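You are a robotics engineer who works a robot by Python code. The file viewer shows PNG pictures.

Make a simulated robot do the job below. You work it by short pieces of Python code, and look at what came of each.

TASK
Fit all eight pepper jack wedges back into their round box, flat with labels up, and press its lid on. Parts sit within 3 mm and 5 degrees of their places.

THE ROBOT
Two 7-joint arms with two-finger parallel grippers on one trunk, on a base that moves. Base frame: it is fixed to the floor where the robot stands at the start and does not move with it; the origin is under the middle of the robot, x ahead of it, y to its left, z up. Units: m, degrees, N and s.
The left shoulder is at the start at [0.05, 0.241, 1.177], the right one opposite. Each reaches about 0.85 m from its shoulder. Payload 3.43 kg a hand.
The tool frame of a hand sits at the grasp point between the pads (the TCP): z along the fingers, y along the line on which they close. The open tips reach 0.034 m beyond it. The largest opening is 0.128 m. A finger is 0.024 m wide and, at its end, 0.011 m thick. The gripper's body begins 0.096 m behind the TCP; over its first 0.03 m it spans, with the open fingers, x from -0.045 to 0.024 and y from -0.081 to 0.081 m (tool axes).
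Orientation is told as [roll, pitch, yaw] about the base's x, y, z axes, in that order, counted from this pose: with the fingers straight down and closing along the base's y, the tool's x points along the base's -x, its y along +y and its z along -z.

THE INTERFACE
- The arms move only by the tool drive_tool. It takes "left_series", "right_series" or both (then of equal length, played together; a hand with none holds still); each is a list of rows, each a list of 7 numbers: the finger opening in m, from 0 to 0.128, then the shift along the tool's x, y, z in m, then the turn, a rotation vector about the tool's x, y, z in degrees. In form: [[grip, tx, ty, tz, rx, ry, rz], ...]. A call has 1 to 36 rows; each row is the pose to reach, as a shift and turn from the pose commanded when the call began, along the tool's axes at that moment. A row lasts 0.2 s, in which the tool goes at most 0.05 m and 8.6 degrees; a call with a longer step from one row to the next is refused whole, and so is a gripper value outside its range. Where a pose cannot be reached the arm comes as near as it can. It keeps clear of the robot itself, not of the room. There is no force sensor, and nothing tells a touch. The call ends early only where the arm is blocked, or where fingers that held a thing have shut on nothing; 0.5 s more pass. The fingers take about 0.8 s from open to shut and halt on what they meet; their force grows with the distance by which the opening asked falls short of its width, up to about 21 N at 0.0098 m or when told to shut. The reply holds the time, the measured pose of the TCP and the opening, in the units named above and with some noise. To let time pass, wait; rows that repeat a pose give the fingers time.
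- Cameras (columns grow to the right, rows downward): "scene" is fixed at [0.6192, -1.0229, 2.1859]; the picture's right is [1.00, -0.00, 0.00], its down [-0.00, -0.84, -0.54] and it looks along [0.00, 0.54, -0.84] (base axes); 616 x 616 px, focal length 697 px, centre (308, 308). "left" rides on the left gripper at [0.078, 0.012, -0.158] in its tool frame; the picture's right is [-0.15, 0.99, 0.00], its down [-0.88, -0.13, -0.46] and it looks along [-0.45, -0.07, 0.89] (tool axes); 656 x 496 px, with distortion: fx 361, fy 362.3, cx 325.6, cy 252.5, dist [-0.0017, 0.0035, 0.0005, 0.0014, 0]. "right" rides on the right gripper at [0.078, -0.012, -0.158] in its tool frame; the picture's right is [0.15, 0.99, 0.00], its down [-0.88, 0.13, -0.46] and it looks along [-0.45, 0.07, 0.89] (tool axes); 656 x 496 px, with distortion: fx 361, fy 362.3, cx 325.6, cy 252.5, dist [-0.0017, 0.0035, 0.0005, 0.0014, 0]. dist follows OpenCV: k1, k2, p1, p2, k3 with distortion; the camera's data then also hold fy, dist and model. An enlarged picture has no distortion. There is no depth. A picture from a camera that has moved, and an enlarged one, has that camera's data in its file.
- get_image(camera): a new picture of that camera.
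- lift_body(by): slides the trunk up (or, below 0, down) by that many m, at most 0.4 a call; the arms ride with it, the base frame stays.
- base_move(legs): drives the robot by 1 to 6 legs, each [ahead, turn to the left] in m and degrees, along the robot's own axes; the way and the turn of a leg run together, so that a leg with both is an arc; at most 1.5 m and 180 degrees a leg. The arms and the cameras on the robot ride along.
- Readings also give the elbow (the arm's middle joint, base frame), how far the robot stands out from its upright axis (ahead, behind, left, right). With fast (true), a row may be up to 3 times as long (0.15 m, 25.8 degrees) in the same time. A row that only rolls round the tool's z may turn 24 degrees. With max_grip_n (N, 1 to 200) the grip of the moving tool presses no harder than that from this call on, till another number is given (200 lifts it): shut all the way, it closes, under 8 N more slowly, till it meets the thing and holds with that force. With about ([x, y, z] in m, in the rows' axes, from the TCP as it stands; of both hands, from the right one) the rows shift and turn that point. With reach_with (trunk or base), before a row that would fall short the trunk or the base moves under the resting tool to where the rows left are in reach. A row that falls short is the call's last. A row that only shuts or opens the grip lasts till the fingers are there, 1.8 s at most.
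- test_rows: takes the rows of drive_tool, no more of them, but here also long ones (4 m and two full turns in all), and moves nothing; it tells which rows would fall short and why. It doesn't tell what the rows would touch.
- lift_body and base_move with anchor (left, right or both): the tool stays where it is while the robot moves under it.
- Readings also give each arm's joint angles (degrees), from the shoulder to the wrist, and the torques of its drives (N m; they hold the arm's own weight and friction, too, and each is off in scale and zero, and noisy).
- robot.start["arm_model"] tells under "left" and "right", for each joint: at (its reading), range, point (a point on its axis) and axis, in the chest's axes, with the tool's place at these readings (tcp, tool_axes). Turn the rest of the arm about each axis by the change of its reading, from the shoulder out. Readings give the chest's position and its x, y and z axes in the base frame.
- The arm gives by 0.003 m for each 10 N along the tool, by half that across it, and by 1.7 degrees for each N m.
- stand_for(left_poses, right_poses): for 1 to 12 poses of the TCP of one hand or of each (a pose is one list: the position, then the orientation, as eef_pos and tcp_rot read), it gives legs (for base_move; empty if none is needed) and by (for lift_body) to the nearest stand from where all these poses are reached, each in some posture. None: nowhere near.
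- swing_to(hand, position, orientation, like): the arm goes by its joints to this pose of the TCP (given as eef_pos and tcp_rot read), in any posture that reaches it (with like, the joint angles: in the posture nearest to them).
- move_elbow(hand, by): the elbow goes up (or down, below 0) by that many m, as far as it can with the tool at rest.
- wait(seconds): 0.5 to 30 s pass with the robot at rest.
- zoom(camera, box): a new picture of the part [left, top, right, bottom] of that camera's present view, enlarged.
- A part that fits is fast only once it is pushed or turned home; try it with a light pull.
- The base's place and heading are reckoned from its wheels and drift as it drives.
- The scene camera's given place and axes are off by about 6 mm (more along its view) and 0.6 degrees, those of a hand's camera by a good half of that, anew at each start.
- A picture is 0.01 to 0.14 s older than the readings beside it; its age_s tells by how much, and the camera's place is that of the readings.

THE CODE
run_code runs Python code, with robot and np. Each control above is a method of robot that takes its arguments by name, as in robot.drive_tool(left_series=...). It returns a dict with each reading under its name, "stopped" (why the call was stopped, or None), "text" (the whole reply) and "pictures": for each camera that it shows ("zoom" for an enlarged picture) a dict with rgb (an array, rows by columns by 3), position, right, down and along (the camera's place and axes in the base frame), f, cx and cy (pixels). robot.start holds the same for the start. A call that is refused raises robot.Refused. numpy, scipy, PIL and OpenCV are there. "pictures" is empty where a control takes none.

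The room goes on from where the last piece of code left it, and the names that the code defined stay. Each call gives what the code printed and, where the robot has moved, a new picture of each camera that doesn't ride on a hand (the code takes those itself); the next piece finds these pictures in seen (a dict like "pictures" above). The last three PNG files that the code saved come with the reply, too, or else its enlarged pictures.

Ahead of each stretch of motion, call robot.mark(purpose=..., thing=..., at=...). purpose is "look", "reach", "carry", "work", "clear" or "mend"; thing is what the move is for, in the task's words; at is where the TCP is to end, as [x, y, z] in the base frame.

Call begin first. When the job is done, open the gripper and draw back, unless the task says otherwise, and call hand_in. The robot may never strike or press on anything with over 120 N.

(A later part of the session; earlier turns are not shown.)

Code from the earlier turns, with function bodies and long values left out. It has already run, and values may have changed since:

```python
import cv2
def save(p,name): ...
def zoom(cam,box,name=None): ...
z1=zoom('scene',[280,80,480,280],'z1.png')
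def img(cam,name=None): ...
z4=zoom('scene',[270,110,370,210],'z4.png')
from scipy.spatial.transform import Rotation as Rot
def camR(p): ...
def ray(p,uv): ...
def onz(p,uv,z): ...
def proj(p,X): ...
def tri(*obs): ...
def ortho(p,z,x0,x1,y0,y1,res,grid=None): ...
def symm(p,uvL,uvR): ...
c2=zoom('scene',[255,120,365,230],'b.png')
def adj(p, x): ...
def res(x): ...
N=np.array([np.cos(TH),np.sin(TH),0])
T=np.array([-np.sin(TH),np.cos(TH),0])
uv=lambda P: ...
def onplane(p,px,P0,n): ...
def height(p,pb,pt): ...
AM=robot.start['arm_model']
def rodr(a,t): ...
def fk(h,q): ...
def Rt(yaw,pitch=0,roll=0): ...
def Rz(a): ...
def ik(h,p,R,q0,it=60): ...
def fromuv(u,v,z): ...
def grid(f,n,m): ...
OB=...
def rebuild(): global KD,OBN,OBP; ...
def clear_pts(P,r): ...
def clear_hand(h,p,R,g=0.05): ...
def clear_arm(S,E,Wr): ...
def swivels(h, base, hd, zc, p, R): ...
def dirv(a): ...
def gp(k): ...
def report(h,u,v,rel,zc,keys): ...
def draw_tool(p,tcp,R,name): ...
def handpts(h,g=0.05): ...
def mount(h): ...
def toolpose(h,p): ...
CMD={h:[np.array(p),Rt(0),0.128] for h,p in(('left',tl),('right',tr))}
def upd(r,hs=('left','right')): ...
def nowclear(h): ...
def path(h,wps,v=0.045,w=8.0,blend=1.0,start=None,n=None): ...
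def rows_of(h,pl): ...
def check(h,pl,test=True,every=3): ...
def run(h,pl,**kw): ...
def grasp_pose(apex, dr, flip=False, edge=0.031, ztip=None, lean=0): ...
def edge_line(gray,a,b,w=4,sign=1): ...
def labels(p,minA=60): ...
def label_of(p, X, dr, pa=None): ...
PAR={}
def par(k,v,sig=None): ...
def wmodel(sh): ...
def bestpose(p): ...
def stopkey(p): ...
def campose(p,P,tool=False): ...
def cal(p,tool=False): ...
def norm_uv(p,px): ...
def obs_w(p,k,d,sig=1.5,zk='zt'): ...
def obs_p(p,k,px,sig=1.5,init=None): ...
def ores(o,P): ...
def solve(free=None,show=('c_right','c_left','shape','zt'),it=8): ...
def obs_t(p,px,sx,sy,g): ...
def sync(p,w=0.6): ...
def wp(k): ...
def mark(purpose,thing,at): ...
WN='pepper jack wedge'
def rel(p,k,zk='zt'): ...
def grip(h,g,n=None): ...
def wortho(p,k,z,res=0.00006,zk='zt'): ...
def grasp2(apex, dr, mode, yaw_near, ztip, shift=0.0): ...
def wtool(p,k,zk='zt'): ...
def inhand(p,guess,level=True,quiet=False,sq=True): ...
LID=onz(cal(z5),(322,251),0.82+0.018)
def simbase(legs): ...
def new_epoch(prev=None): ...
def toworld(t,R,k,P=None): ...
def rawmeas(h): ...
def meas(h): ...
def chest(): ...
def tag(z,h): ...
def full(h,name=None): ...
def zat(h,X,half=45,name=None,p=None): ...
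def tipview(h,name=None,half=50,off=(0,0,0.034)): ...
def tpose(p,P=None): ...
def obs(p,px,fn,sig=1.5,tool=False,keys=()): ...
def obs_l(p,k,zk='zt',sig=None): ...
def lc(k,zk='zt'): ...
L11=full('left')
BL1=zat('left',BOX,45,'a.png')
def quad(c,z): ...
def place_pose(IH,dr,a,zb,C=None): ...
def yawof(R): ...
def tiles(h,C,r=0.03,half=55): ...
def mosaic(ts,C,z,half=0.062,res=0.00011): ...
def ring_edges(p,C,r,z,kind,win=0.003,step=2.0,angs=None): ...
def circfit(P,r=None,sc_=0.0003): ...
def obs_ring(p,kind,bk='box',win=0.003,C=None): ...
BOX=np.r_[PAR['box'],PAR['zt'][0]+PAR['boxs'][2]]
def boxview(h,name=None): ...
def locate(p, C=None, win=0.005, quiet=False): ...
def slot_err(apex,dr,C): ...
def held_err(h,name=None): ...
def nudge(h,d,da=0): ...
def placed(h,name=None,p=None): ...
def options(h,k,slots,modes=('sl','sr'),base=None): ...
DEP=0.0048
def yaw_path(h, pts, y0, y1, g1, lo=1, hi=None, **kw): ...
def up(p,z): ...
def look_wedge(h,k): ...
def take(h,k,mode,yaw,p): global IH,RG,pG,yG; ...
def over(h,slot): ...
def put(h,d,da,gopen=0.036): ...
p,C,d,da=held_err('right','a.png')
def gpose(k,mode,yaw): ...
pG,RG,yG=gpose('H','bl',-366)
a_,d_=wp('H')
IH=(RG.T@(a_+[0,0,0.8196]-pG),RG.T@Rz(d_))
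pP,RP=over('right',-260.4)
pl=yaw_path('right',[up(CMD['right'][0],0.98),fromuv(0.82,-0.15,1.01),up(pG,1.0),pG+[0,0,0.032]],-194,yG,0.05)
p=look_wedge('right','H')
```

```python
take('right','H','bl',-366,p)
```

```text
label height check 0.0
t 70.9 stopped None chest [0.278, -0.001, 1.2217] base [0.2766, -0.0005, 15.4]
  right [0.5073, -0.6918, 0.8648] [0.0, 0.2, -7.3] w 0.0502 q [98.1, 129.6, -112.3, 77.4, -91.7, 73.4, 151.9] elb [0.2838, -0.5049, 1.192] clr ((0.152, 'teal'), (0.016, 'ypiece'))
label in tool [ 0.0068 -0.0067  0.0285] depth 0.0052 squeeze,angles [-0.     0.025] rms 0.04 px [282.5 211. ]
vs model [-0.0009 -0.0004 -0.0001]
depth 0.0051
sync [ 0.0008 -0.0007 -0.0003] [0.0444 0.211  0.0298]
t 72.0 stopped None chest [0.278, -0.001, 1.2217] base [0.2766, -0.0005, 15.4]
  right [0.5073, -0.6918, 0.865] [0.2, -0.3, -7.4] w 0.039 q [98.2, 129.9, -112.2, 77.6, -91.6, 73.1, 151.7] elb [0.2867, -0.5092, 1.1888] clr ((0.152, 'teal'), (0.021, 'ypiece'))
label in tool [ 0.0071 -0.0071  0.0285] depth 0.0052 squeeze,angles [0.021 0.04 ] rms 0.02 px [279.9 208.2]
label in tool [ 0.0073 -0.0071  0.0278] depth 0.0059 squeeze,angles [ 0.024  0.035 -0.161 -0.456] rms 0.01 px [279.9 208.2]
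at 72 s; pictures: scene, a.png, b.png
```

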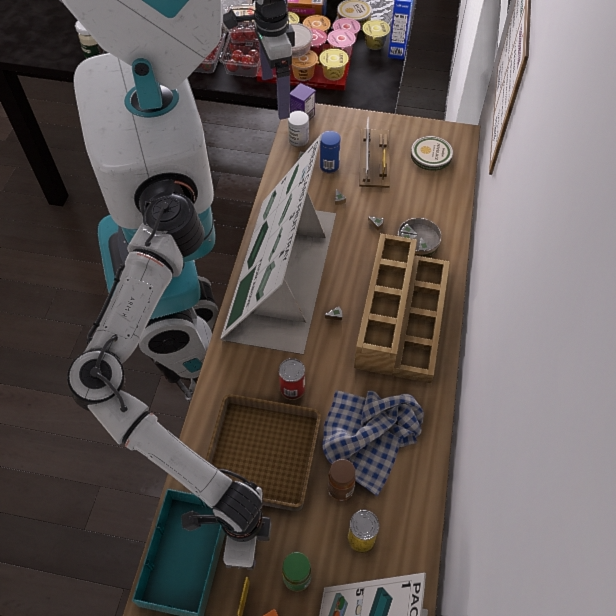

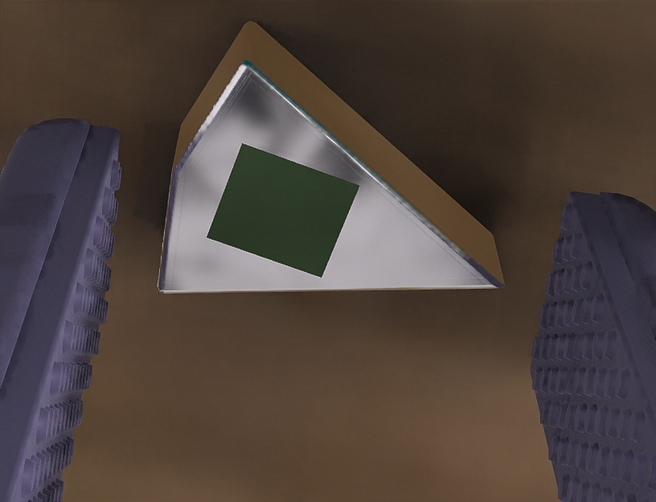

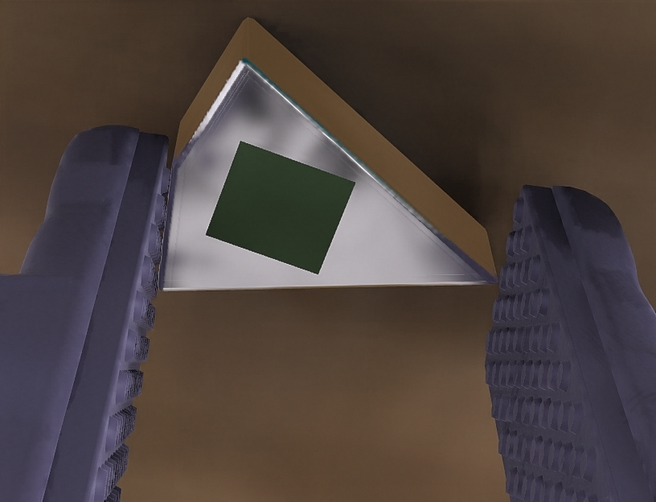

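```python
PH=-79.9
pP,RP=over('right',PH-180); mark('carry',WN,pP)
pl=yaw_path('right',[up(pG,1.0),fromuv(0.82,-0.15,1.01),up(pP,0.985),pP+[0,0,0.018]],-367,yawof(RP),0.034); check('right',pl,every=0)
run('right',pl); q=tipview('right'); IH=inhand(q,IH); p,C,d,da=held_err('right','a.png')
```

```text
rows 33 worst arm (0.047, 'card', 32) hand (0.025, 'ypiece', 0) q end [ 81.   1. -88.  31. -96.  83.  24.]
right hand would fall short: row 28 (row 28: joint 6, 7 at its end (1 is at the shoulder); short by 0.024 m and 237.0 degrees; another posture of the arm reaches the last pose; with reach_with the robot looks for a place from which the rows are in reach)
t 78.9 stopped None chest [0.278, -0.0009, 1.2211] base [0.2766, -0.0005, 15.4]
  right [0.902, 0.0752, 0.8993] [0.3, 0.3, -157.9] w 0.0391 q [80.9, 1.9, -88.6, 33.0, -96.3, 82.8, 24.9] elb [0.6844, -0.1296, 1.1741] clr ((0.049, 'card'), (0.057, 'org'))
label in tool [ 0.0068 -0.007   0.0291] depth 0.0046 squeeze,angles [ 0.017 -0.018] rms 0.05 px [279.9 208.5]
box seen [0.9107 0.0558 0.8446] n 169 102 med 7e-05
code37:15: RuntimeWarning: invalid value encountered in arccos
  tipz=t[2]-0.034-C[2]; print('held: slot, radial, across, turn',slot_err(a,dr,C),'tip above rim',round(tipz*1000,1),'tilt',np.degrees(np.arccos(Rw[2,2])).round(2))
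held: slot, radial, across, turn (np.float64(100.1), np.float64(0.25), np.float64(2.2), np.float64(-0.13)) tip above rim 19.4 tilt nan
at 79 s; pictures: scene, a.png
```

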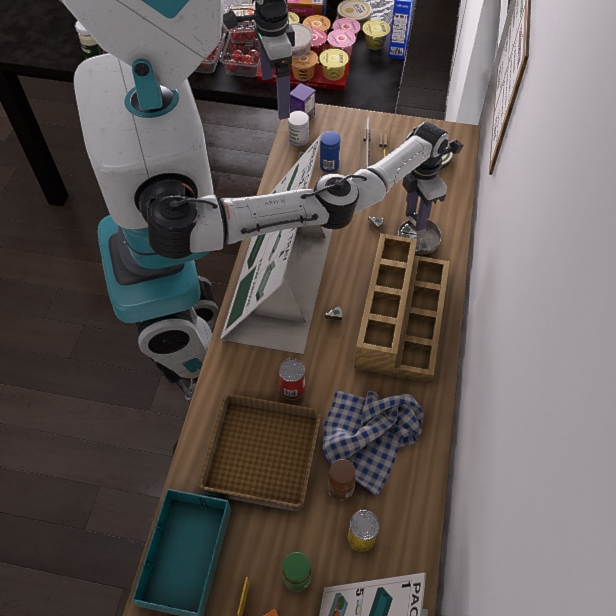

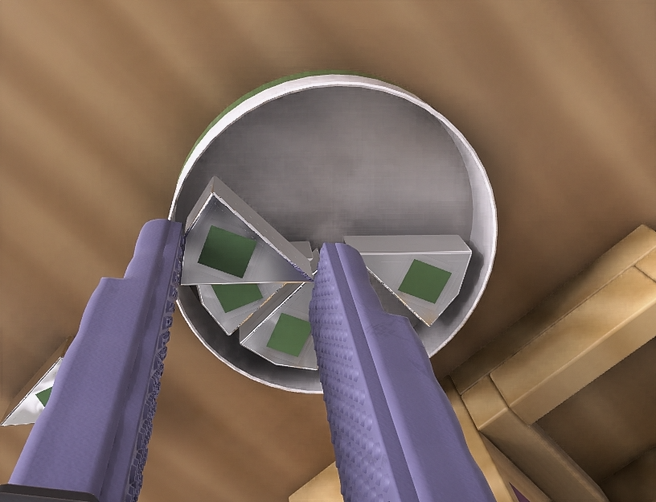

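```python
def rows_of(h,pl):
    p0,R0_,_=CMD[h]; out=[]; prev=np.zeros(3)
    for p,R,g in pl:
        v=Rot.from_matrix(R0_.T@R).as_rotvec(degrees=True); n_=np.linalg.norm(v)
        if n_>1 and np.linalg.norm(v*(1-360/n_)-prev)<np.linalg.norm(v-prev): v=v*(1-360/n_)
        prev=v; out.append([round(g,5)]+list(map(float,R0_.T@(p-p0)))+list(map(float,v)))
    return out
_check=check
def check(h,pl,test=True,every=3):
    _check(h,pl,False,every)
    if test:
        t_=robot.test_rows(**{h+'_series':rows_of(h,pl if len(pl)<=36 else pl[::-2][::-1])})['text']; print(t_); assert 'every row is in reach' in t_
import warnings; warnings.filterwarnings('ignore')
p=put('right',d,da,0.047)
options('right','D',[PH-45])
```

```text
t 80.3 stopped None chest [0.278, -0.001, 1.2211] base [0.2766, -0.0005, 15.4]
  right [0.9051, 0.0741, 0.878] [0.3, 0.3, -157.5] w 0.0391 q [79.2, -0.5, -88.9, 27.7, -96.5, 80.9, 21.6] elb [0.6765, -0.1145, 1.1631] clr ((0.038, 'card'), (0.057, 'org'))
box seen [0.91   0.0549 0.8438] n 164 101 med 7e-05
held: slot, radial, across, turn (np.float64(100.1), np.float64(-0.79), np.float64(-1.12), np.float64(0.21)) tip above rim 0.8 tilt 0.01
t 80.9 stopped None chest [0.278, -0.001, 1.2211] base [0.2766, -0.0005, 15.4]
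  right [0.9051, 0.0741, 0.8779] [0.3, 0.3, -157.5] w 0.0473 q [79.2, -0.5, -88.9, 27.7, -96.5, 80.9, 21.6] elb [0.6765, -0.1145, 1.1631] clr ((0.038, 'card'), (0.054, 'org'))
box seen [0.9099 0.0548 0.8436] n 174 102 med 7e-05
 placed slot -169.9 radial 0.58 across 0.45 turn -0.39 label 14.23 x 12.17
 placed slot 145.1 radial -0.10 across 1.57 turn -0.34 label 14.13 x 12.12
 placed slot -79.9 radial 1.40 across 1.87 turn -15.28 label 14.59 x 9.43
 placed slot 100.1 radial -0.80 across -0.91 turn 0.18 label 14.04 x 12.12
sync [-0.0014 -0.0012  0.0005] [-0.1774 -0.3704  0.0993]
D sl 0 yaw 34 j7 -138 j4 121 d 0.335 (0.028, 'card')
       -124.9 yaw -103 j7 -23 d 0.565 (0.022, 'org')
D sl 180 yaw -146 j7 41 j4 121 d 0.335 (0.03, 'org')
       -124.9 yaw 77 j7 156 d 0.565 (0.022, 'org')
D sr 0 yaw -10 j7 -94 j4 121 d 0.335 (-0.004, 'card')
       -124.9 yaw -147 j7 18 d 0.568 (0.008, 'org')
D sr 180 yaw 170 j7 85 j4 121 d 0.335 (0.049, 'card')
       -124.9 yaw 33 j7 -161 d 0.568 (0.008, 'org')
at 81 s; pictures: scene, a.png
```

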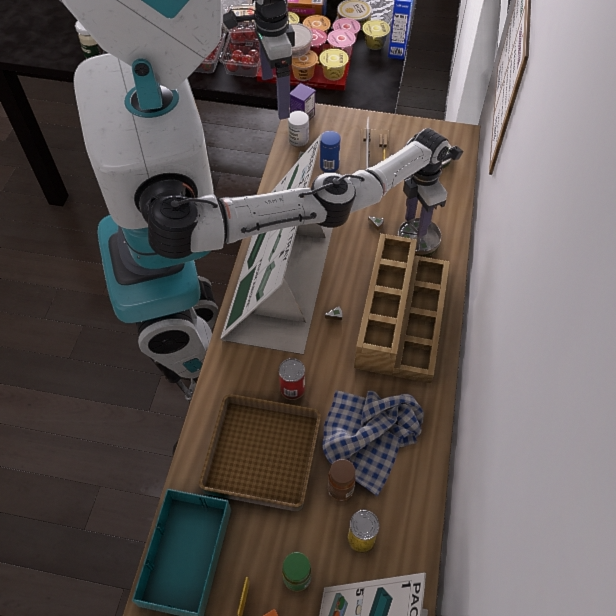

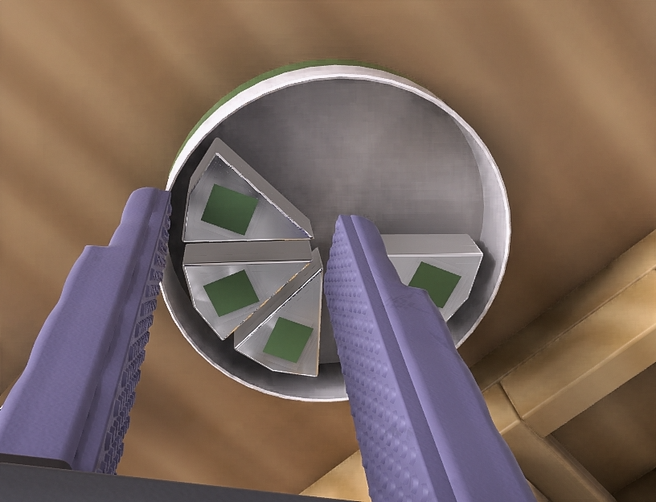

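```python
pG,RG,yG=gpose('D','sl',-146); mark('reach',WN,pG)
pl=yaw_path('right',[up(CMD['right'][0],0.975)-0.01*N,up(pG,0.98)+0.01*N,pG+[0,0,0.032]],-158,yG,0.04,v=0.04); check('right',pl,every=1)
_check('right',pl+path('right',[(pG,RG,0.04)],start=pl[-1]),False,0)
```

```text
0 [0.902 0.079 0.882] [ 79.   0. -89.  29. -96.  81.  22.] 0.0001 [ 0.678 -0.117  1.165] (0.04, 'card') (0.054, 'org')
1 [0.9   0.079 0.901] [ 81.   2. -88.  33. -96.  83.  25.] 0.0 [ 0.682 -0.126  1.174] (0.049, 'card') (0.053, 'org')
2 [0.896 0.08  0.935] [ 84.   4. -88.  38. -95.  87.  28.] 0.0001 [ 0.688 -0.136  1.191] (0.063, 'card') (0.057, 'org')
3 [0.888 0.074 0.964] [ 87.   8. -87.  46. -94.  90.  31.] 0.0001 [ 0.694 -0.156  1.204] (0.072, 'card') (0.056, 'org')
4 [0.872 0.053 0.975] [ 87.  15. -86.  58. -94.  91.  36.] 0.0001 [ 0.699 -0.193  1.207] (0.075, 'card') (0.045, 'org')
5 [0.849 0.023 0.976] [ 87.  23. -86.  71. -94.  91.  40.] 0.0001 [ 0.7   -0.237  1.206] (0.075, 'card') (0.035, 'org')
6 [ 0.827 -0.007  0.977] [ 86.  30. -86.  82. -93.  92.  42.] 0.0 [ 0.695 -0.277  1.205] (0.075, 'card') (0.035, 'org')
7 [ 0.804 -0.038  0.977] [ 86.  37. -86.  92. -93.  92.  44.] 0.0 [ 0.685 -0.314  1.205] (0.077, 'card') (0.036, 'org')
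8 [ 0.782 -0.068  0.978] [ 86.  44. -86. 101. -93.  92.  45.] 0.0 [ 0.672 -0.348  1.205] (0.083, 'card') (0.036, 'org')
9 [ 0.759 -0.098  0.979] [ 85.  51. -85. 109. -92.  92.  45.] 0.0 [ 0.655 -0.38   1.206] (0.092, 'card') (0.037, 'org')
10 [ 0.736 -0.129  0.979] [ 85.  58. -85. 116. -92.  92.  44.] 0.0 [ 0.633 -0.411  1.207] (0.105, 'card') (0.039, 'org')
11 [ 0.717 -0.153  0.975] [ 84.  64. -85. 121. -92.  91.  43.] 0.0 [ 0.612 -0.435  1.207] (0.114, 'card') (0.04, 'org')
12 [ 0.706 -0.165  0.953] [ 82.  67. -87. 124. -95.  88.  41.] 0.0 [ 0.6   -0.447  1.202] (0.099, 'card') (0.031, 'org')
13 [ 0.701 -0.166  0.92 ] [  78.   67.  -90.  124. -100.   84.   41.] 0.0 [ 0.599 -0.447  1.192] (0.077, 'card') (0.032, 'org')
14 [ 0.699 -0.165  0.901] [  76.   66.  -91.  123. -103.   81.   41.] 0.0 [ 0.6   -0.445  1.186] (0.065, 'card') (0.03, 'org')
15 [ 0.698 -0.165  0.897] [  76.   66.  -91.  123. -103.   81.   41.] 0.0 [ 0.6   -0.445  1.185] (0.064, 'card') (0.03, 'org')
rows 16 worst arm (0.04, 'card', 0) hand (0.03, 'org', 14) q end [  76.   66.  -91.  123. -103.   81.   41.]
every row is in reach
rows 20 worst arm (0.04, 'card', 0) hand (0.03, 'org', 14) q end [  72.   65.  -94.  121. -107.   77.   41.]
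at 81 s; pictures: scene
```

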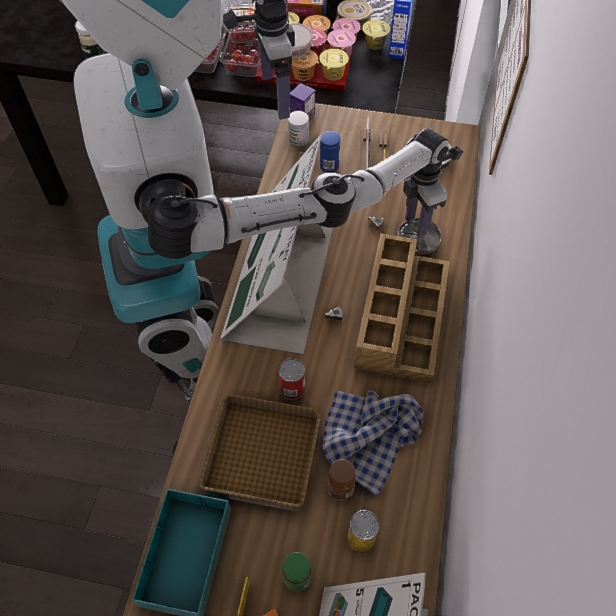

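```python
run('right',pl); p=look_wedge('right','D')
```

```text
t 84.4 stopped None chest [0.2785, 0.0002, 1.2218] base [0.2766, -0.0005, 15.4]
  right [0.6998, -0.1675, 0.8958] [-0.1, -0.2, -146.9] w 0.0399 q [75.8, 65.8, -92.0, 122.9, -103.0, 80.6, 40.6] elb [0.5976, -0.4453, 1.1856] clr ((0.064, 'card'), (0.03, 'org'))
cost 141.1 bad []
zt [0.8198] +- [0.0007]
wD [ 0.668  -0.1688  0.2053] +- [0.0004 0.0004 0.0024]
sync [-0.0001  0.0003 -0.0012] [ 0.027   0.1718 -0.0045]
at 84 s; pictures: scene, a.png, b.png
```

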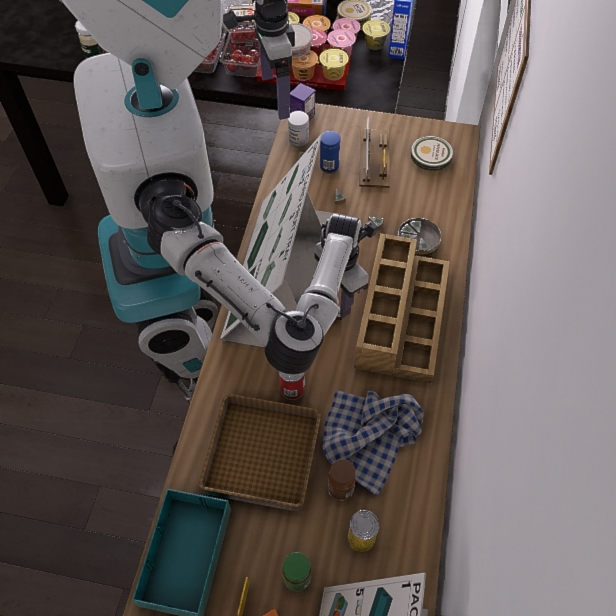

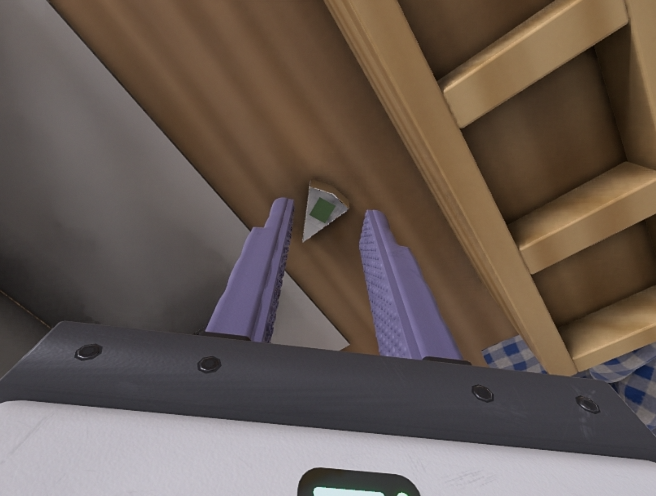

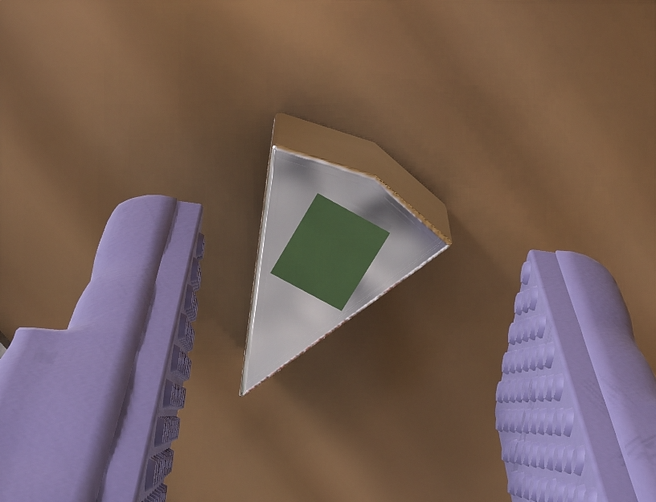

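```python
take('right','D','sl',-146,p)
pP,RP=over('right',PH-45); mark('carry',WN,pP)
pl=yaw_path('right',[up(pG,0.985)+0.008*N,fromuv(0.80,0.05,0.995),up(pP,0.985)+0.004*T,pP+[0,0,0.018]],yG,yawof(RP)-360,0.023,v=0.04); check('right',pl,every=3)
```

```text
label height check -0.0002
t 85.7 stopped None chest [0.2785, 0.0002, 1.2218] base [0.2766, -0.0005, 15.4]
  right [0.6996, -0.1677, 0.8657] [-0.1, -0.2, -146.9] w 0.0399 q [72.1, 64.5, -93.7, 120.7, -106.9, 77.1, 40.8] elb [0.6005, -0.442, 1.1753] clr ((0.054, 'card'), (0.031, 'org'))
label in tool [-0.0018 -0.0027  0.0287] depth 0.005 squeeze,angles [0.    0.113] rms 0.02 px [307.1 279.3]
vs model [ 0.0004  0.0005 -0.0004]
depth 0.0048
sync [0.0003 0.0005 0.0003] [ 0.0042  0.1898 -0.0446]
t 87.1 stopped None chest [0.2785, 0.0002, 1.2218] base [0.2766, -0.0005, 15.4]
  right [0.6991, -0.1676, 0.8658] [-0.1, -0.2, -146.9] w 0.0274 q [72.0, 64.6, -93.7, 120.8, -107.0, 77.1, 40.9] elb [0.6005, -0.442, 1.1753] clr ((0.054, 'card'), (0.036, 'org'))
label in tool [-0.0018 -0.0035  0.0301] depth 0.0036 squeeze,angles [ 0.067 -2.366] rms 4.52 px [300.6 273.2]
label in tool [-0.0078 -0.0029  0.0443] depth -0.0106 squeeze,angles [ -1.47    2.263 -13.31  -67.4  ] rms 2.7 px [300.6 273.2]
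2 [ 0.702 -0.166  0.927] [ 79.  67. -89. 124. -99.  85.  40.] 0.0 [ 0.599 -0.446  1.195] (0.083, 'card') (0.035, 'org')
5 [ 0.734 -0.151  0.988] [ 86.  62. -85. 118. -91.  92.  50.] 0.0 [ 0.618 -0.428  1.212] (0.114, 'card') (0.049, 'org')
8 [ 0.789 -0.118  0.994] [ 87.  52. -84. 103. -91.  93.  69.] 0.0 [ 0.652 -0.385  1.213] (0.097, 'card') (0.052, 'org')
11 [ 0.826 -0.066  0.992] [ 87.  41. -85.  90. -92.  93.  90.] 0.0 [ 0.68  -0.329  1.211] (0.083, 'card') (0.05, 'org')
14 [ 0.86  -0.013  0.988] [ 87.  28. -85.  74. -93.  93. 110.] 0.0 [ 0.697 -0.265  1.211] (0.078, 'card') (0.046, 'org')
17 [0.887 0.029 0.972] [ 86.  18. -86.  57. -95.  91. 128.] 0.0 [ 0.7   -0.206  1.205] (0.074, 'card') (0.038, 'org')
20 [0.888 0.028 0.909] [ 81.  17. -87.  55. -97.  85. 150.] 0.0 [ 0.697 -0.203  1.174] (0.052, 'card') (0.023, 'org')
22 [0.887 0.027 0.896] [ 79.  17. -87.  54. -98.  84. 155.] 0.0 [ 0.696 -0.202  1.167] (0.048, 'card') (0.021, 'org')
rows 23 worst arm (0.048, 'card', 21) hand (0.021, 'org', 21) q end [ 79.  17. -87.  54. -98.  84. 155.]
every row is in reach
at 87 s; pictures: scene, a.png, b.png
```

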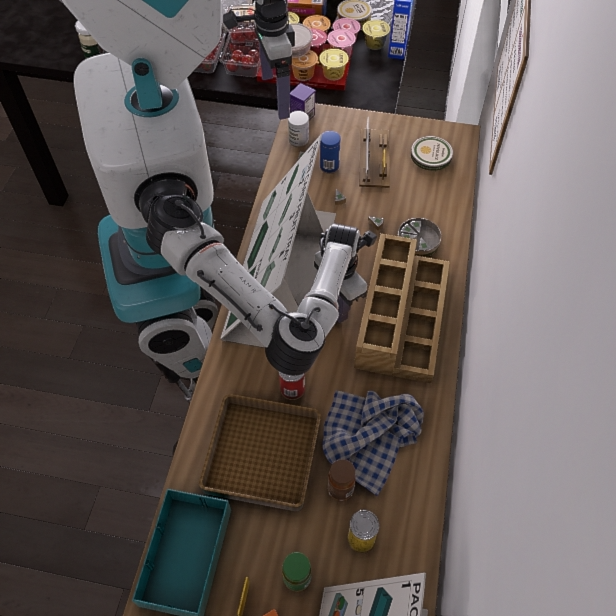

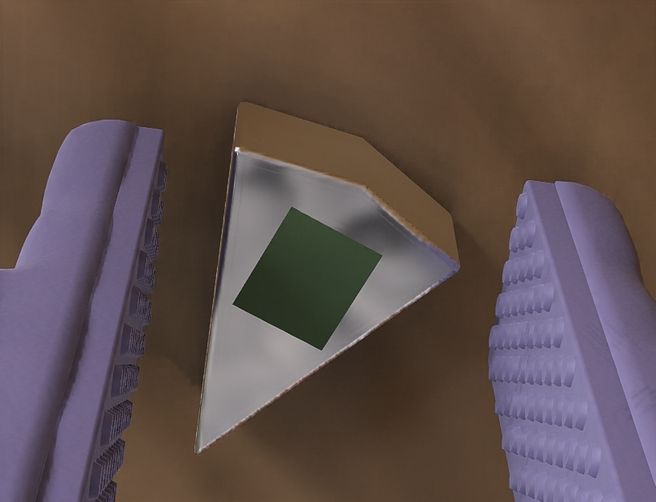

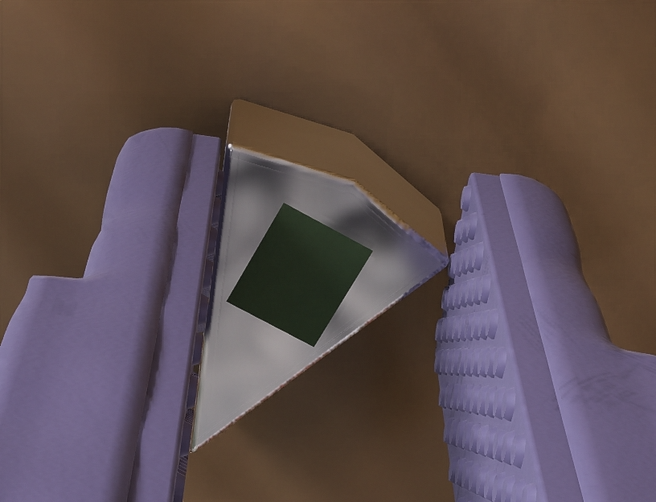

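```python
def labels(p,minA=60):
    im=cv2.GaussianBlur(p['rgb'].astype(np.float32),(0,0),1.0); m=((im[...,1]>im[...,0]*1.07+0.8)&(im[...,1]>im[...,2]*1.12+1)).astype(np.uint8)
    m=cv2.morphologyEx(m,cv2.MORPH_OPEN,np.ones((3,3))); gray=p['rgb'].astype(float).mean(2); out=[]
    for c in cv2.findContours(m,cv2.RETR_LIST,cv2.CHAIN_APPROX_NONE)[0]:
        ar=cv2.contourArea(c)
        if ar<minA: continue
        hull=cv2.convexHull(c); q=cv2.approxPolyDP(hull,0.05*cv2.arcLength(hull,True),True)[:,0].astype(float)
        if len(q)!=4: continue
        if cv2.contourArea(q.astype(np.float32),True)<0: q=q[::-1]
        for w in((10,5,3) if ar>5000 else (4,3)):
            Ls=[edge_line(gray,q[i],q[(i+1)%4],w) for i in range(4)]; q=np.array([np.cross(Ls[i-1],Ls[i]) for i in range(4)]); q=q[:,:2]/q[:,2:]
        if np.isfinite(q).all(): out.append(q+0.5)
    return out
q=tipview('right'); IH=inhand(q,IH)
pP,RP=over('right',PH-45)
pl=yaw_path('right',[up(pG,0.985)+0.008*N,fromuv(0.80,0.05,0.995),up(pP,0.985)+0.004*T,pP+[0,0,0.018]],yG,yawof(RP)-360,0.023,v=0.04); check('right',pl,every=0)
run('right',pl); q=tipview('right'); IH=inhand(q,IH); p,C,d,da=held_err('right','a.png')
```

```text
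label in tool [-0.0012 -0.0037  0.0282] depth 0.0055 squeeze,angles [0.027 2.713] rms 0.02 px [299.3 275.5]
rows 24 worst arm (0.048, 'card', 22) hand (0.023, 'org', 20) q end [ 79.  16. -87.  54. -98.  84. 157.]
every row is in reach
t 92.3 stopped None chest [0.2786, -0.0003, 1.2211] base [0.2766, -0.0005, 15.4]
  right [0.89, 0.023, 0.8981] [-0.4, -0.2, 75.9] w 0.0273 q [79.4, 16.4, -86.5, 54.6, -98.9, 84.1, 157.9] elb [0.6964, -0.205, 1.1645] clr ((0.046, 'card'), (0.023, 'org'))
label in tool [-0.0012 -0.0037  0.028 ] depth 0.0057 squeeze,angles [0.027 0.052] rms 0.06 px [299.6 275.4]
box seen [0.91   0.0547 0.8445] n 132 104 med 5e-05
held: slot, radial, across, turn (np.float64(-124.9), np.float64(-1.31), np.float64(-1.17), np.float64(-0.01)) tip above rim 19.7 tilt 0.0
at 92 s; pictures: scene, a.png
```

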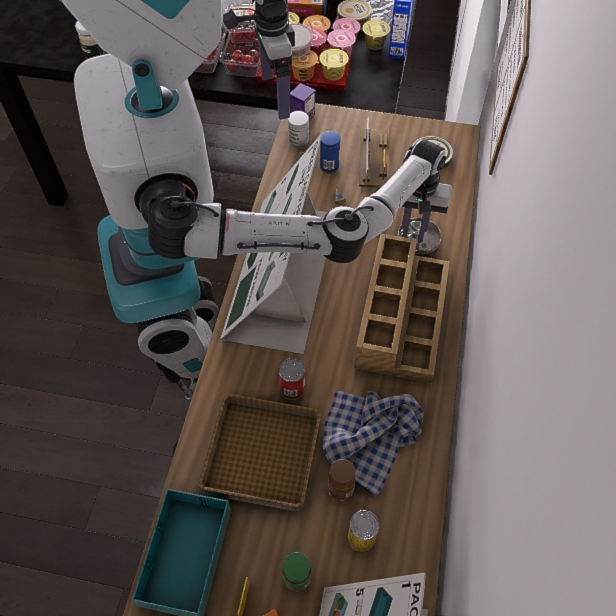

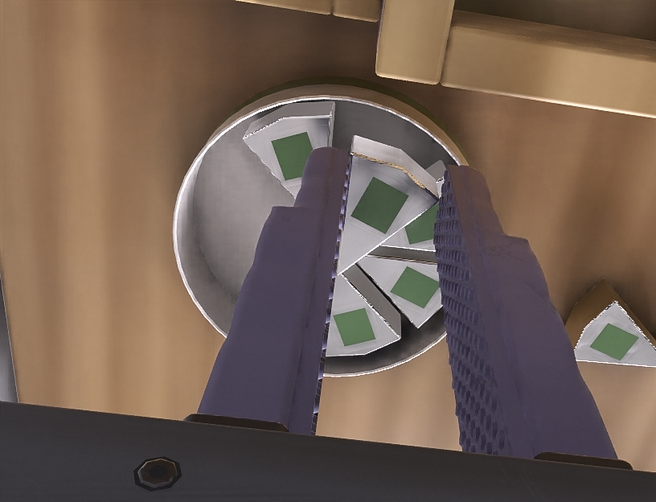

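```python
GA=np.array([0.75,0.75,1])
p=put('right',d*GA,da); PB5=p
```

```text
t 93.5 stopped None chest [0.2785, -0.0005, 1.2211] base [0.2766, -0.0005, 15.4]
  right [0.8894, 0.0221, 0.8797] [-0.4, -0.2, 76.0] w 0.0273 q [77.7, 16.1, -87.0, 53.4, -99.5, 82.3, 157.2] elb [0.6935, -0.2049, 1.1556] clr ((0.039, 'card'), (0.022, 'org'))
box seen [0.9105 0.0552 0.8443] n 130 84 med 5e-05
held: slot, radial, across, turn (np.float64(-124.9), np.float64(0.42), np.float64(-0.0), np.float64(0.09)) tip above rim 1.5 tilt 0.01
t 94.3 stopped None chest [0.2785, -0.0005, 1.2211] base [0.2766, -0.0005, 15.4]
  right [0.8895, 0.0222, 0.8797] [-0.4, -0.2, 76.0] w 0.036 q [77.7, 16.1, -87.0, 53.4, -99.5, 82.3, 157.1] elb [0.6935, -0.2049, 1.1556] clr ((0.039, 'card'), (0.022, 'org'))
box seen [0.9105 0.0552 0.8443] n 139 99 med 5e-05
 placed slot 100.1 radial 1.41 across -2.44 turn 0.34 label 14.15 x 12.13
 placed slot 145.1 radial 0.31 across -1.04 turn -0.54 label 14.14 x 12.10
 placed slot -169.9 radial -0.91 across -1.68 turn -0.37 label 14.33 x 12.13
 placed slot -124.9 radial -0.91 across -0.54 turn 0.13 label 14.15 x 12.03
sync [-0.0006  0.0005  0.0022] [ 0.0847 -0.4175  0.0308]
at 94 s; pictures: scene, a.png
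```

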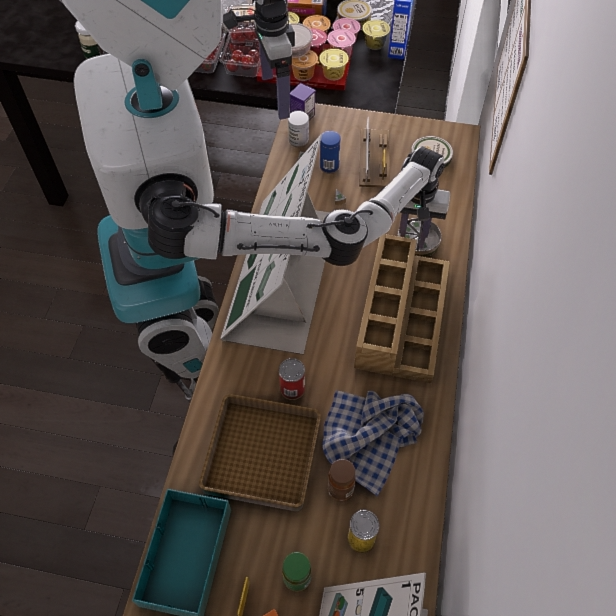

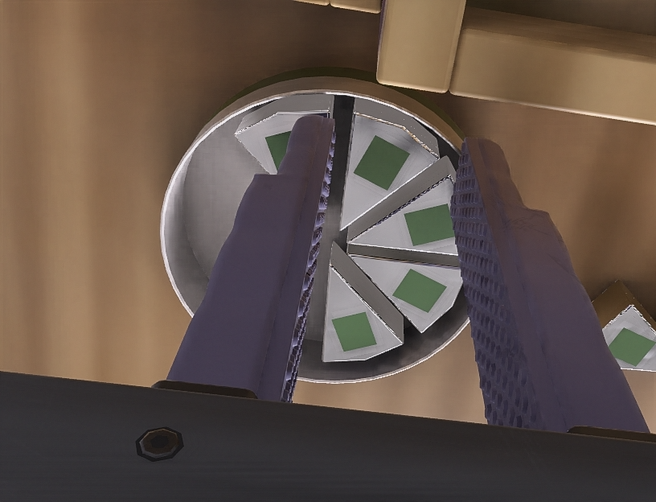

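```python
def placed(h,name=None,p=None,dz=None):
    p=p or boxview(h,name); C=locate(p); pc=cal(p); z=C[2]+(LZ if dz is None else dz); out=[]
    for q in labels(p,200):
        P=np.array([onz(pc,u,z) for u in q]); c_=P.mean(0)
        if np.linalg.norm((c_-C)[:2])>0.045: continue
        e1=(P[1]-P[0]+P[2]-P[3])/2; e2=(P[2]-P[1]+P[3]-P[0])/2
        if np.linalg.norm(e2)>np.linalg.norm(e1): e1,e2=e2,e1
        if e1@(c_-C)<0: e1=-e1
        dr=np.degrees(np.arctan2(e1[1],e1[0])); e=slot_err(c_-0.0273*dirv(dr),dr,C); out.append(e+(np.linalg.norm(e1)*1000,np.linalg.norm(e2)*1000))
    for e in sorted(out): print(' placed slot %.1f radial %.2f across %.2f turn %.2f label %.2f x %.2f'%e)
    return p,C,out
Zs=zat('scene',BOX,40,'b.png'); BL2=zat('left',BOX,42,'c.png')
for dz in(-0.0035,-0.0025,-0.0015):
    print('dz',dz)
    for pp in(PB5,BL2): placed('right',p=pp,dz=dz)
Zh=zat('right',BOX+0.012*dirv(80),45,'a.png')
```

```text
dz -0.0035
box seen [0.9105 0.0552 0.8443] n 139 99 med 5e-05
 placed slot -169.9 radial -0.77 across -0.77 turn -0.37 label 14.20 x 12.03
 placed slot -124.9 radial -0.26 across -0.21 turn 0.13 label 14.03 x 11.93
 placed slot 100.1 radial 0.22 across -1.99 turn 0.34 label 14.03 x 12.02
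 placed slot 145.1 radial -0.31 across -0.10 turn -0.54 label 14.02 x 11.99
box seen [0.9101 0.0558 0.8432] n 118 110 med 4e-05
 placed slot -169.9 radial -1.23 across 0.28 turn 1.57 label 14.38 x 12.36
 placed slot 100.1 radial -0.69 across -2.45 turn 0.21 label 14.01 x 12.00
 placed slot 145.1 radial -1.33 across 0.19 turn -0.37 label 13.98 x 11.99
dz -0.0025
box seen [0.9105 0.0552 0.8443] n 139 99 med 5e-05
 placed slot -169.9 radial -0.69 across -0.25 turn -0.37 label 14.13 x 11.96
 placed slot -124.9 radial 0.11 across -0.02 turn 0.13 label 13.96 x 11.87
 placed slot 100.1 radial -0.47 across -1.74 turn 0.34 label 13.96 x 11.96
 placed slot 145.1 radial -0.67 across 0.44 turn -0.54 label 13.95 x 11.93
box seen [0.9101 0.0558 0.8432] n 118 110 med 4e-05
 placed slot -169.9 radial -0.49 across -0.22 turn 1.57 label 14.35 x 12.33
 placed slot 100.1 radial -0.25 across -1.64 turn 0.21 label 13.98 x 11.98
 placed slot 145.1 radial -0.47 across 0.41 turn -0.37 label 13.96 x 11.97
dz -0.0015
box seen [0.9105 0.0552 0.8443] n 139 99 med 5e-05
 placed slot -169.9 radial -0.60 across 0.26 turn -0.37 label 14.06 x 11.90
 placed slot -124.9 radial 0.48 across 0.17 turn 0.13 label 13.89 x 11.81
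 placed slot 100.1 radial -1.15 across -1.48 turn 0.34 label 13.89 x 11.90
 placed slot 145.1 radial -1.03 across 0.98 turn -0.54 label 13.88 x 11.87
box seen [0.9101 0.0558 0.8432] n 118 110 med 4e-05
 placed slot -169.9 radial 0.26 across -0.73 turn 1.57 label 14.32 x 12.31
 placed slot 100.1 radial 0.18 across -0.82 turn 0.21 label 13.95 x 11.95
 placed slot 145.1 radial 0.39 across 0.63 turn -0.37 label 13.93 x 11.94
at 94 s; pictures: b.png, c.png, a.png
```

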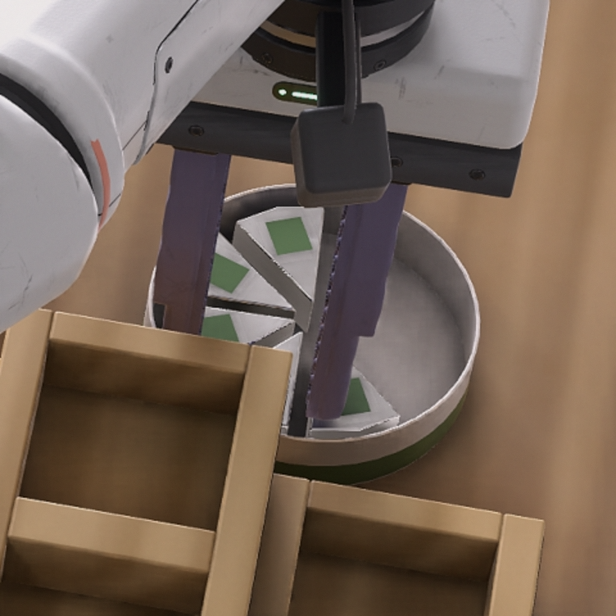

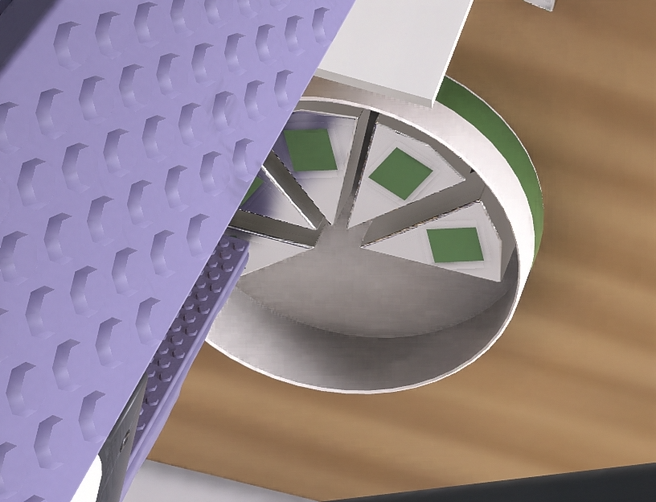

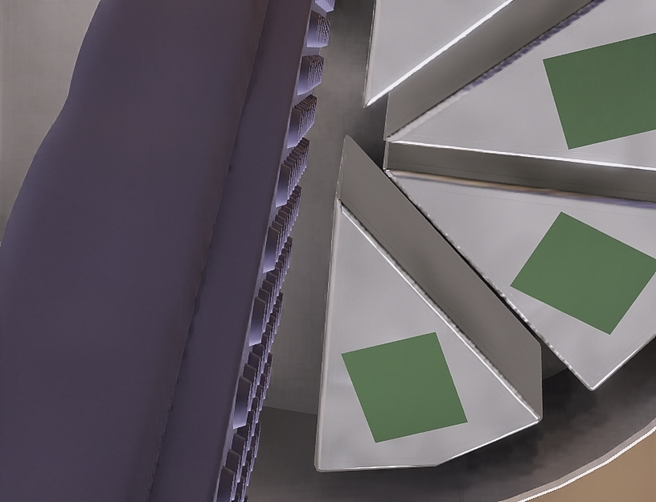

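```python
LZ=-0.0024; PH=-80.4; A0=0.0062
X,e=tri((cal(L11),(311,287)),(cal(z1),(271,222))); X2,e2=tri((cal(L11),(309,303)),(cal(z1),(271,222))); X3,e3=tri((cal(L11),(440,322)),(cal(z1),(272,113))); print(X,e,X2,e2,X3,e3)
print('blue',tri((cal(L11),(374,265)),(cal(z4),(374,175))))
c,_=chest()
for hd in(-24,-28,-32):
    S_=c+Rz(hd)@AM['left']['pt'][1]; print(hd,[(k,np.linalg.norm(up(P,1.105)-S_).round(3)) for k,P in[('A',lc('A')),('B',lc('B')),('far',BOX+0.036*dirv(-10)),('lid',LID)]])
options('left','C',[PH+45,PH+90,PH+135],base=(c,Rz(-28)))
for k in 'BA': options('left',k,[],('sl','sr','bl','br'),base=(c,Rz(-28)))
```

```text
[0.7722 0.2512 0.9106] [0.0245, 0.0245] [0.7792 0.2473 0.9222] [0.0148, 0.0148] [0.8074 0.4444 0.8736] [0.0012, 0.0012]
blue (array([0.6984, 0.3149, 0.92  ]), [0.0006, 0.0006])
-24 [('A', np.float64(0.276)), ('B', np.float64(0.321)), ('far', np.float64(0.56)), ('lid', np.float64(0.587))]
-28 [('A', np.float64(0.271)), ('B', np.float64(0.308)), ('far', np.float64(0.544)), ('lid', np.float64(0.577))]
-32 [('A', np.float64(0.269)), ('B', np.float64(0.297)), ('far', np.float64(0.529)), ('lid', np.float64(0.568))]
C sl 0 yaw -11 j7 57 j4 104 d 0.406 (0.049, 'card')
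       -35.400000000000006 yaw -14 j7 36 d 0.54 (0.034, 'org')
       9.599999999999994 yaw 31 j7 78 d 0.541 (0.035, 'wall')
       54.599999999999994 yaw 76 j7 124 d 0.523 (0.045, 'wall')
C sl 180 yaw 169 j7 -122 j4 104 d 0.406 (0.056, 'org')
       -35.400000000000006 yaw 166 j7 -143 d 0.54 (-0.004, 'wall')
       9.599999999999994 yaw -149 j7 -101 d 0.541 (0.006, 'wall')
       54.599999999999994 yaw -104 j7 -55 d 0.523 (0.045, 'wall')
C sr 0 yaw -55 j7 12 j4 103 d 0.408 (0.069, 'org')
       -35.400000000000006 yaw -57 j7 -7 d 0.542 (0.034, 'wall')
       9.599999999999994 yaw -12 j7 34 d 0.539 (0.052, 'wall')
       54.599999999999994 yaw 33 j7 81 d 0.518 (0.057, 'wall')
C sr 180 yaw 125 j7 -167 j4 103 d 0.408 (0.069, 'org')
       -35.400000000000006 yaw 123 j7 172 d 0.542 (0.025, 'wall')
       9.599999999999994 yaw 168 j7 -145 d 0.539 (-0.005, 'wall')
       54.599999999999994 yaw -147 j7 -98 d 0.518 (0.03, 'wall')
B sl 0 yaw -53 j7 17 j4 127 d 0.308 (-0.003, 'card')
B sl 180 yaw 127 j7 -162 j4 127 d 0.308 (-0.003, 'card')
B sr 0 yaw -97 j7 -26 j4 126 d 0.313 (0.012, 'card')
B sr 180 yaw 83 j7 153 j4 126 d 0.313 (0.012, 'card')
B bl 0 yaw 28 j7 95 j4 125 d 0.314 (-0.009, 'card')
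B bl 180 yaw -152 j7 -84 j4 125 d 0.314 (0.024, 'card')
B br 0 yaw 3 j7 72 j4 128 d 0.302 (0.016, 'card')
B br 180 yaw -177 j7 -107 j4 128 d 0.302 (0.016, 'card')
A sl 0 yaw 77 j7 121 j4 133 d 0.276 (0.007, 'blue')
A sl 180 yaw -103 j7 -58 j4 133 d 0.276 (0.007, 'blue')
A sr 0 yaw 34 j7 77 j4 134 d 0.275 (0.008, 'white')
A sr 180 yaw -146 j7 -102 j4 134 d 0.275 (0.008, 'white')
A bl 0 yaw 158 j7 -155 j4 136 d 0.264 (0.012, 'white')
A bl 180 yaw -22 j7 23 j4 136 d 0.264 (0.012, 'white')
A br 0 yaw 133 j7 -179 j4 135 d 0.268 (0.019, 'blue')
A br 180 yaw -47 j7 0 j4 135 d 0.268 (0.019, 'blue')
at 94 s; pictures: none, as the robot has not moved
```

```python
pk=np.array([0.83,-0.02,1.02]); mark('clear',WN,pk)
pl=yaw_path('right',[up(CMD['right'][0],0.975)+0.003*T,pk],-284,-270,0.128); check('right',pl,every=0); run('right',pl)
p,C,o=placed('right',p=zat('right',BOX,75,'a.png'))
legs=[[0,-42]]; assert simbase(legs)>0.025
pG,RG,yG=gpose('C','sl',-11); mark('reach',WN,pG)
r=robot.base_move(legs=legs); upd(r); new_epoch('ep1')
for h in CMD: CMD[h][:2]=meas(h)
R20=full('right','b.png'); L20=full('left','c.png')
```

```text
rows 7 worst arm (0.042, 'card', 0) hand (0.022, 'org', 0) q end [ 89.  32. -82.  83. -92.  97. 157.]
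every row is in reach
t 96.2 stopped None chest [0.2781, 0.0008, 1.2212] base [0.2766, -0.0005, 15.4]
  right [0.8328, -0.0246, 1.0194] [0.2, -0.1, 89.3] w 0.1276 q [89.7, 32.2, -83.3, 82.6, -90.9, 96.3, 156.5] elb [0.6914, -0.2895, 1.2215] clr ((0.085, 'card'), (0.078, 'org'))
box seen [0.9102 0.055  0.8438] n 130 135 med 4e-05
 placed slot -170.4 radial -0.43 across 0.06 turn -0.02 label 13.99 x 11.94
 placed slot -125.4 radial 0.44 across 0.34 turn 0.54 label 13.98 x 11.97
 placed slot -80.4 radial 0.56 across 1.40 turn 0.03 label 13.99 x 11.98
 placed slot 99.6 radial -0.15 across -1.43 turn 0.92 label 13.98 x 11.98
 placed slot 144.6 radial -0.34 across 0.76 turn 0.15 label 13.98 x 11.96
{'leftarm': (0.165, 'card'), 'left': (0.04, 'card'), 'rightarm': (0.088, 'card'), 'right': (0.076, 'red')}
t 98.8 stopped None chest [0.2781, 0.0007, 1.2212] base [0.2836, -0.0005, -25.5]
  left [0.6504, -0.0205, 1.1616] [0.1, 0.0, -25.7] w 0.1278 q [112.1, 40.2, -80.0, 116.3, 116.5, -103.4, 80.8] elb [0.712, 0.265, 1.3169] clr ((0.169, 'card'), (0.042, 'card'))
  right [0.679, -0.3841, 1.0188] [0.3, 0.0, 48.1] w 0.1276 q [89.7, 32.1, -83.3, 82.5, -90.9, 96.4, 156.5] elb [0.3996, -0.4929, 1.2241] clr ((0.188, 'card'), (0.075, 'red'))
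at 99 s; pictures: scene, a.png, b.png, c.png
```

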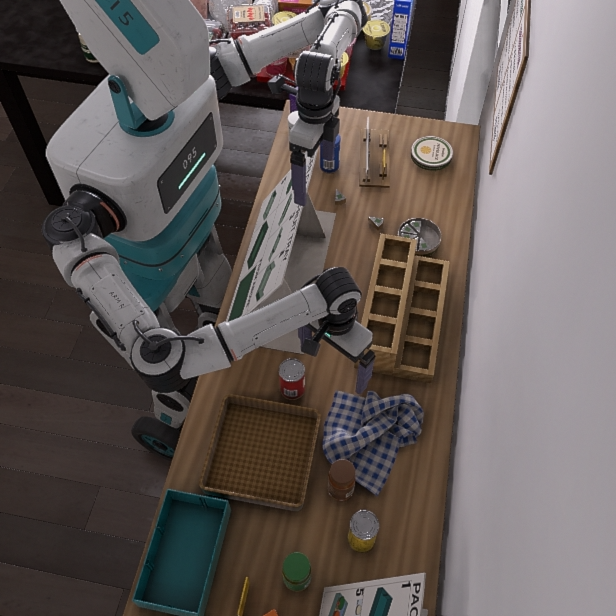

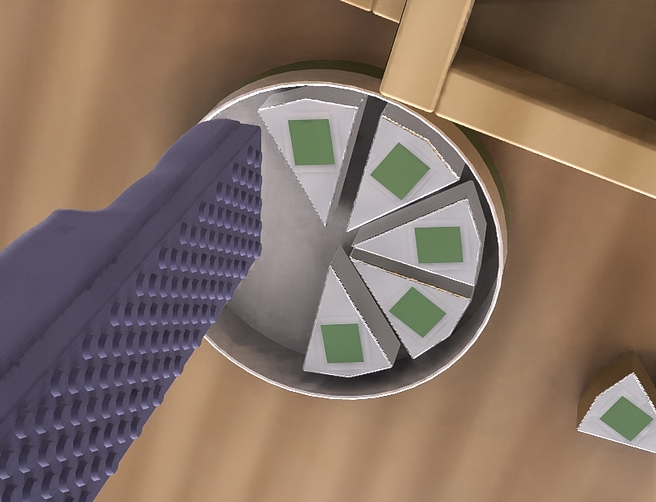

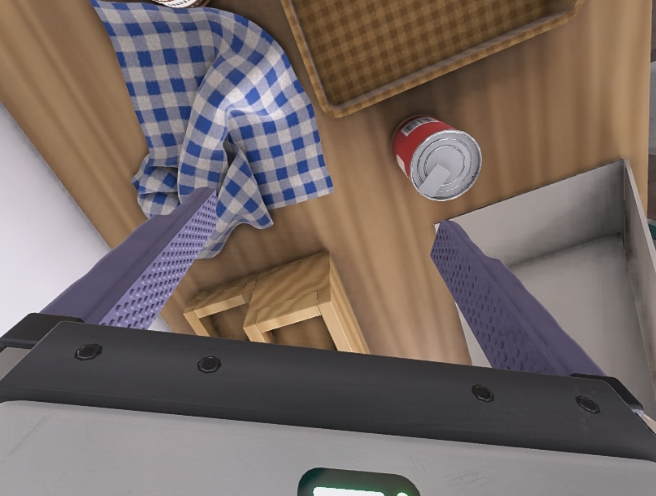

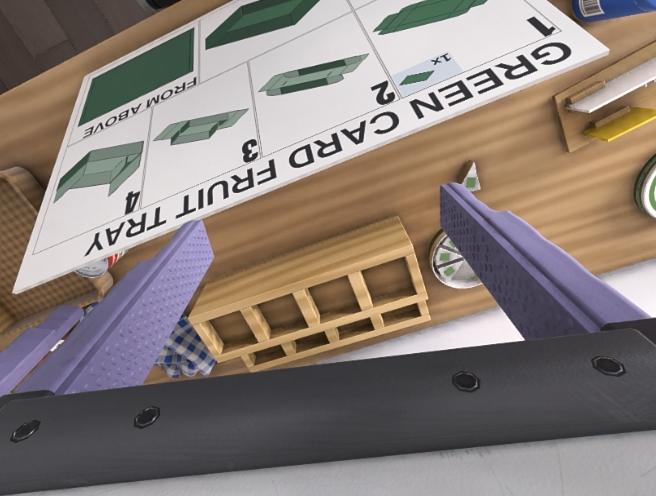

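```python
obs_l(zat('left',lc('C')),'C'); obs_p(L20,'card0',(85,76),1); obs_p(R20,'card0',(627,158),1); obs_p(R20,'card2',(434,224),1)
for pp,px in[(BL1,(436,110)),(c2,(370,79)),(L20,(610,48))]: obs_p(pp,'card3',px,2 if pp['f']>1000 else 1.2,init=fromuv(0.62,0.29,1.084))
solve(show=('ep2','c_left','wC','pcard3'))
for h,pp in(('left',L20),('right',R20)): CMD[h][:2]=tpose(pp)
print('white piece top',tri((cal(L20),(571,109)),(cal(z1),(271,222))),tri((cal(L20),(588,111)),(cal(z1),(269,270))))
pG,RG,yG=gpose('C','sl',-11)
pl=yaw_path('left',[fromuv(0.76,0.21,1.14),up(pG,1.0),pG+[0,0,0.032]],-25.5,yG,0.042,lo=0); check('left',pl,every=2)
run('left',pl); p=look_wedge('left','C')
```

```text
cost 147.7 bad []
ep2 [-0.0026  0.0003 -0.0076] +- [0.0008 0.0012 0.0022]
c_left [ 0.0021  0.0075  0.0031  0.0006 -0.0006  0.0066] +- [0.0013 0.0012 0.001  0.0003 0.0004 0.0007]
wC [ 0.7878  0.1219 -0.5714] +- [0.0006 0.0005 0.0023]
pcard3 [0.6667 0.1559 1.0851] +- [0.0007 0.0005 0.0009]
white piece top (array([0.7673, 0.208 , 0.9524]), [0.024, 0.024]) (array([0.7888, 0.2409, 0.8854]), [0.0025, 0.0025])
1 [ 0.668 -0.013  1.157] [ 111.   43.  -81.  115.  115. -104.   77.] 0.0 [0.714 0.273 1.311] (0.167, 'card') (0.041, 'card')
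3 [0.738 0.022 1.147] [ 108.   50.  -82.  108.  109. -106.   66.] 0.0 [0.708 0.307 1.292] (0.167, 'card') (0.082, 'card')
5 [0.79  0.057 1.113] [ 104.   55.  -85.  103.  102. -104.   57.] 0.0 [0.701 0.333 1.271] (0.167, 'card') (0.123, 'card')
7 [0.805 0.088 1.039] [ 97.  62. -89. 106.  95. -96.  55.] 0.0 [0.688 0.362 1.242] (0.16, 'card') (0.104, 'org')
9 [0.812 0.103 0.96 ] [ 89.  65. -93. 107.  88. -86.  55.] 0.0 [0.681 0.373 1.217] (0.12, 'card') (0.059, 'org')
11 [0.812 0.103 0.901] [ 83.  63. -97. 105.  84. -78.  57.] 0.0 [0.684 0.368 1.2  ] (0.091, 'card') (0.05, 'card')
12 [0.812 0.103 0.898] [ 83.  63. -97. 104.  83. -78.  57.] 0.0 [0.684 0.368 1.199] (0.09, 'card') (0.051, 'card')
rows 13 worst arm (0.09, 'card', 12) hand (0.04, 'card', 0) q end [ 83.  63. -97. 104.  83. -78.  57.]
every row is in reach
t 101.8 stopped None chest [0.2781, 0.0007, 1.2212] base [0.2836, -0.0005, -25.5]
  left [0.8134, 0.1064, 0.8977] [-0.1, 0.2, -10.5] w 0.0427 q [84.7, 63.1, -99.5, 104.1, 84.2, -77.0, 56.9] elb [0.6844, 0.3677, 1.2056] clr ((0.091, 'card'), (0.051, 'card'))
cost 148.0 bad []
zt [0.8198] +- [0.0007]
wC [ 0.7878  0.1219 -0.5712] +- [0.0005 0.0005 0.0021]
sync [-0.0006 -0.0004 -0.0006] [ 0.0046  0.2202 -0.0279]
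at 102 s; pictures: scene, a.png, b.png
```

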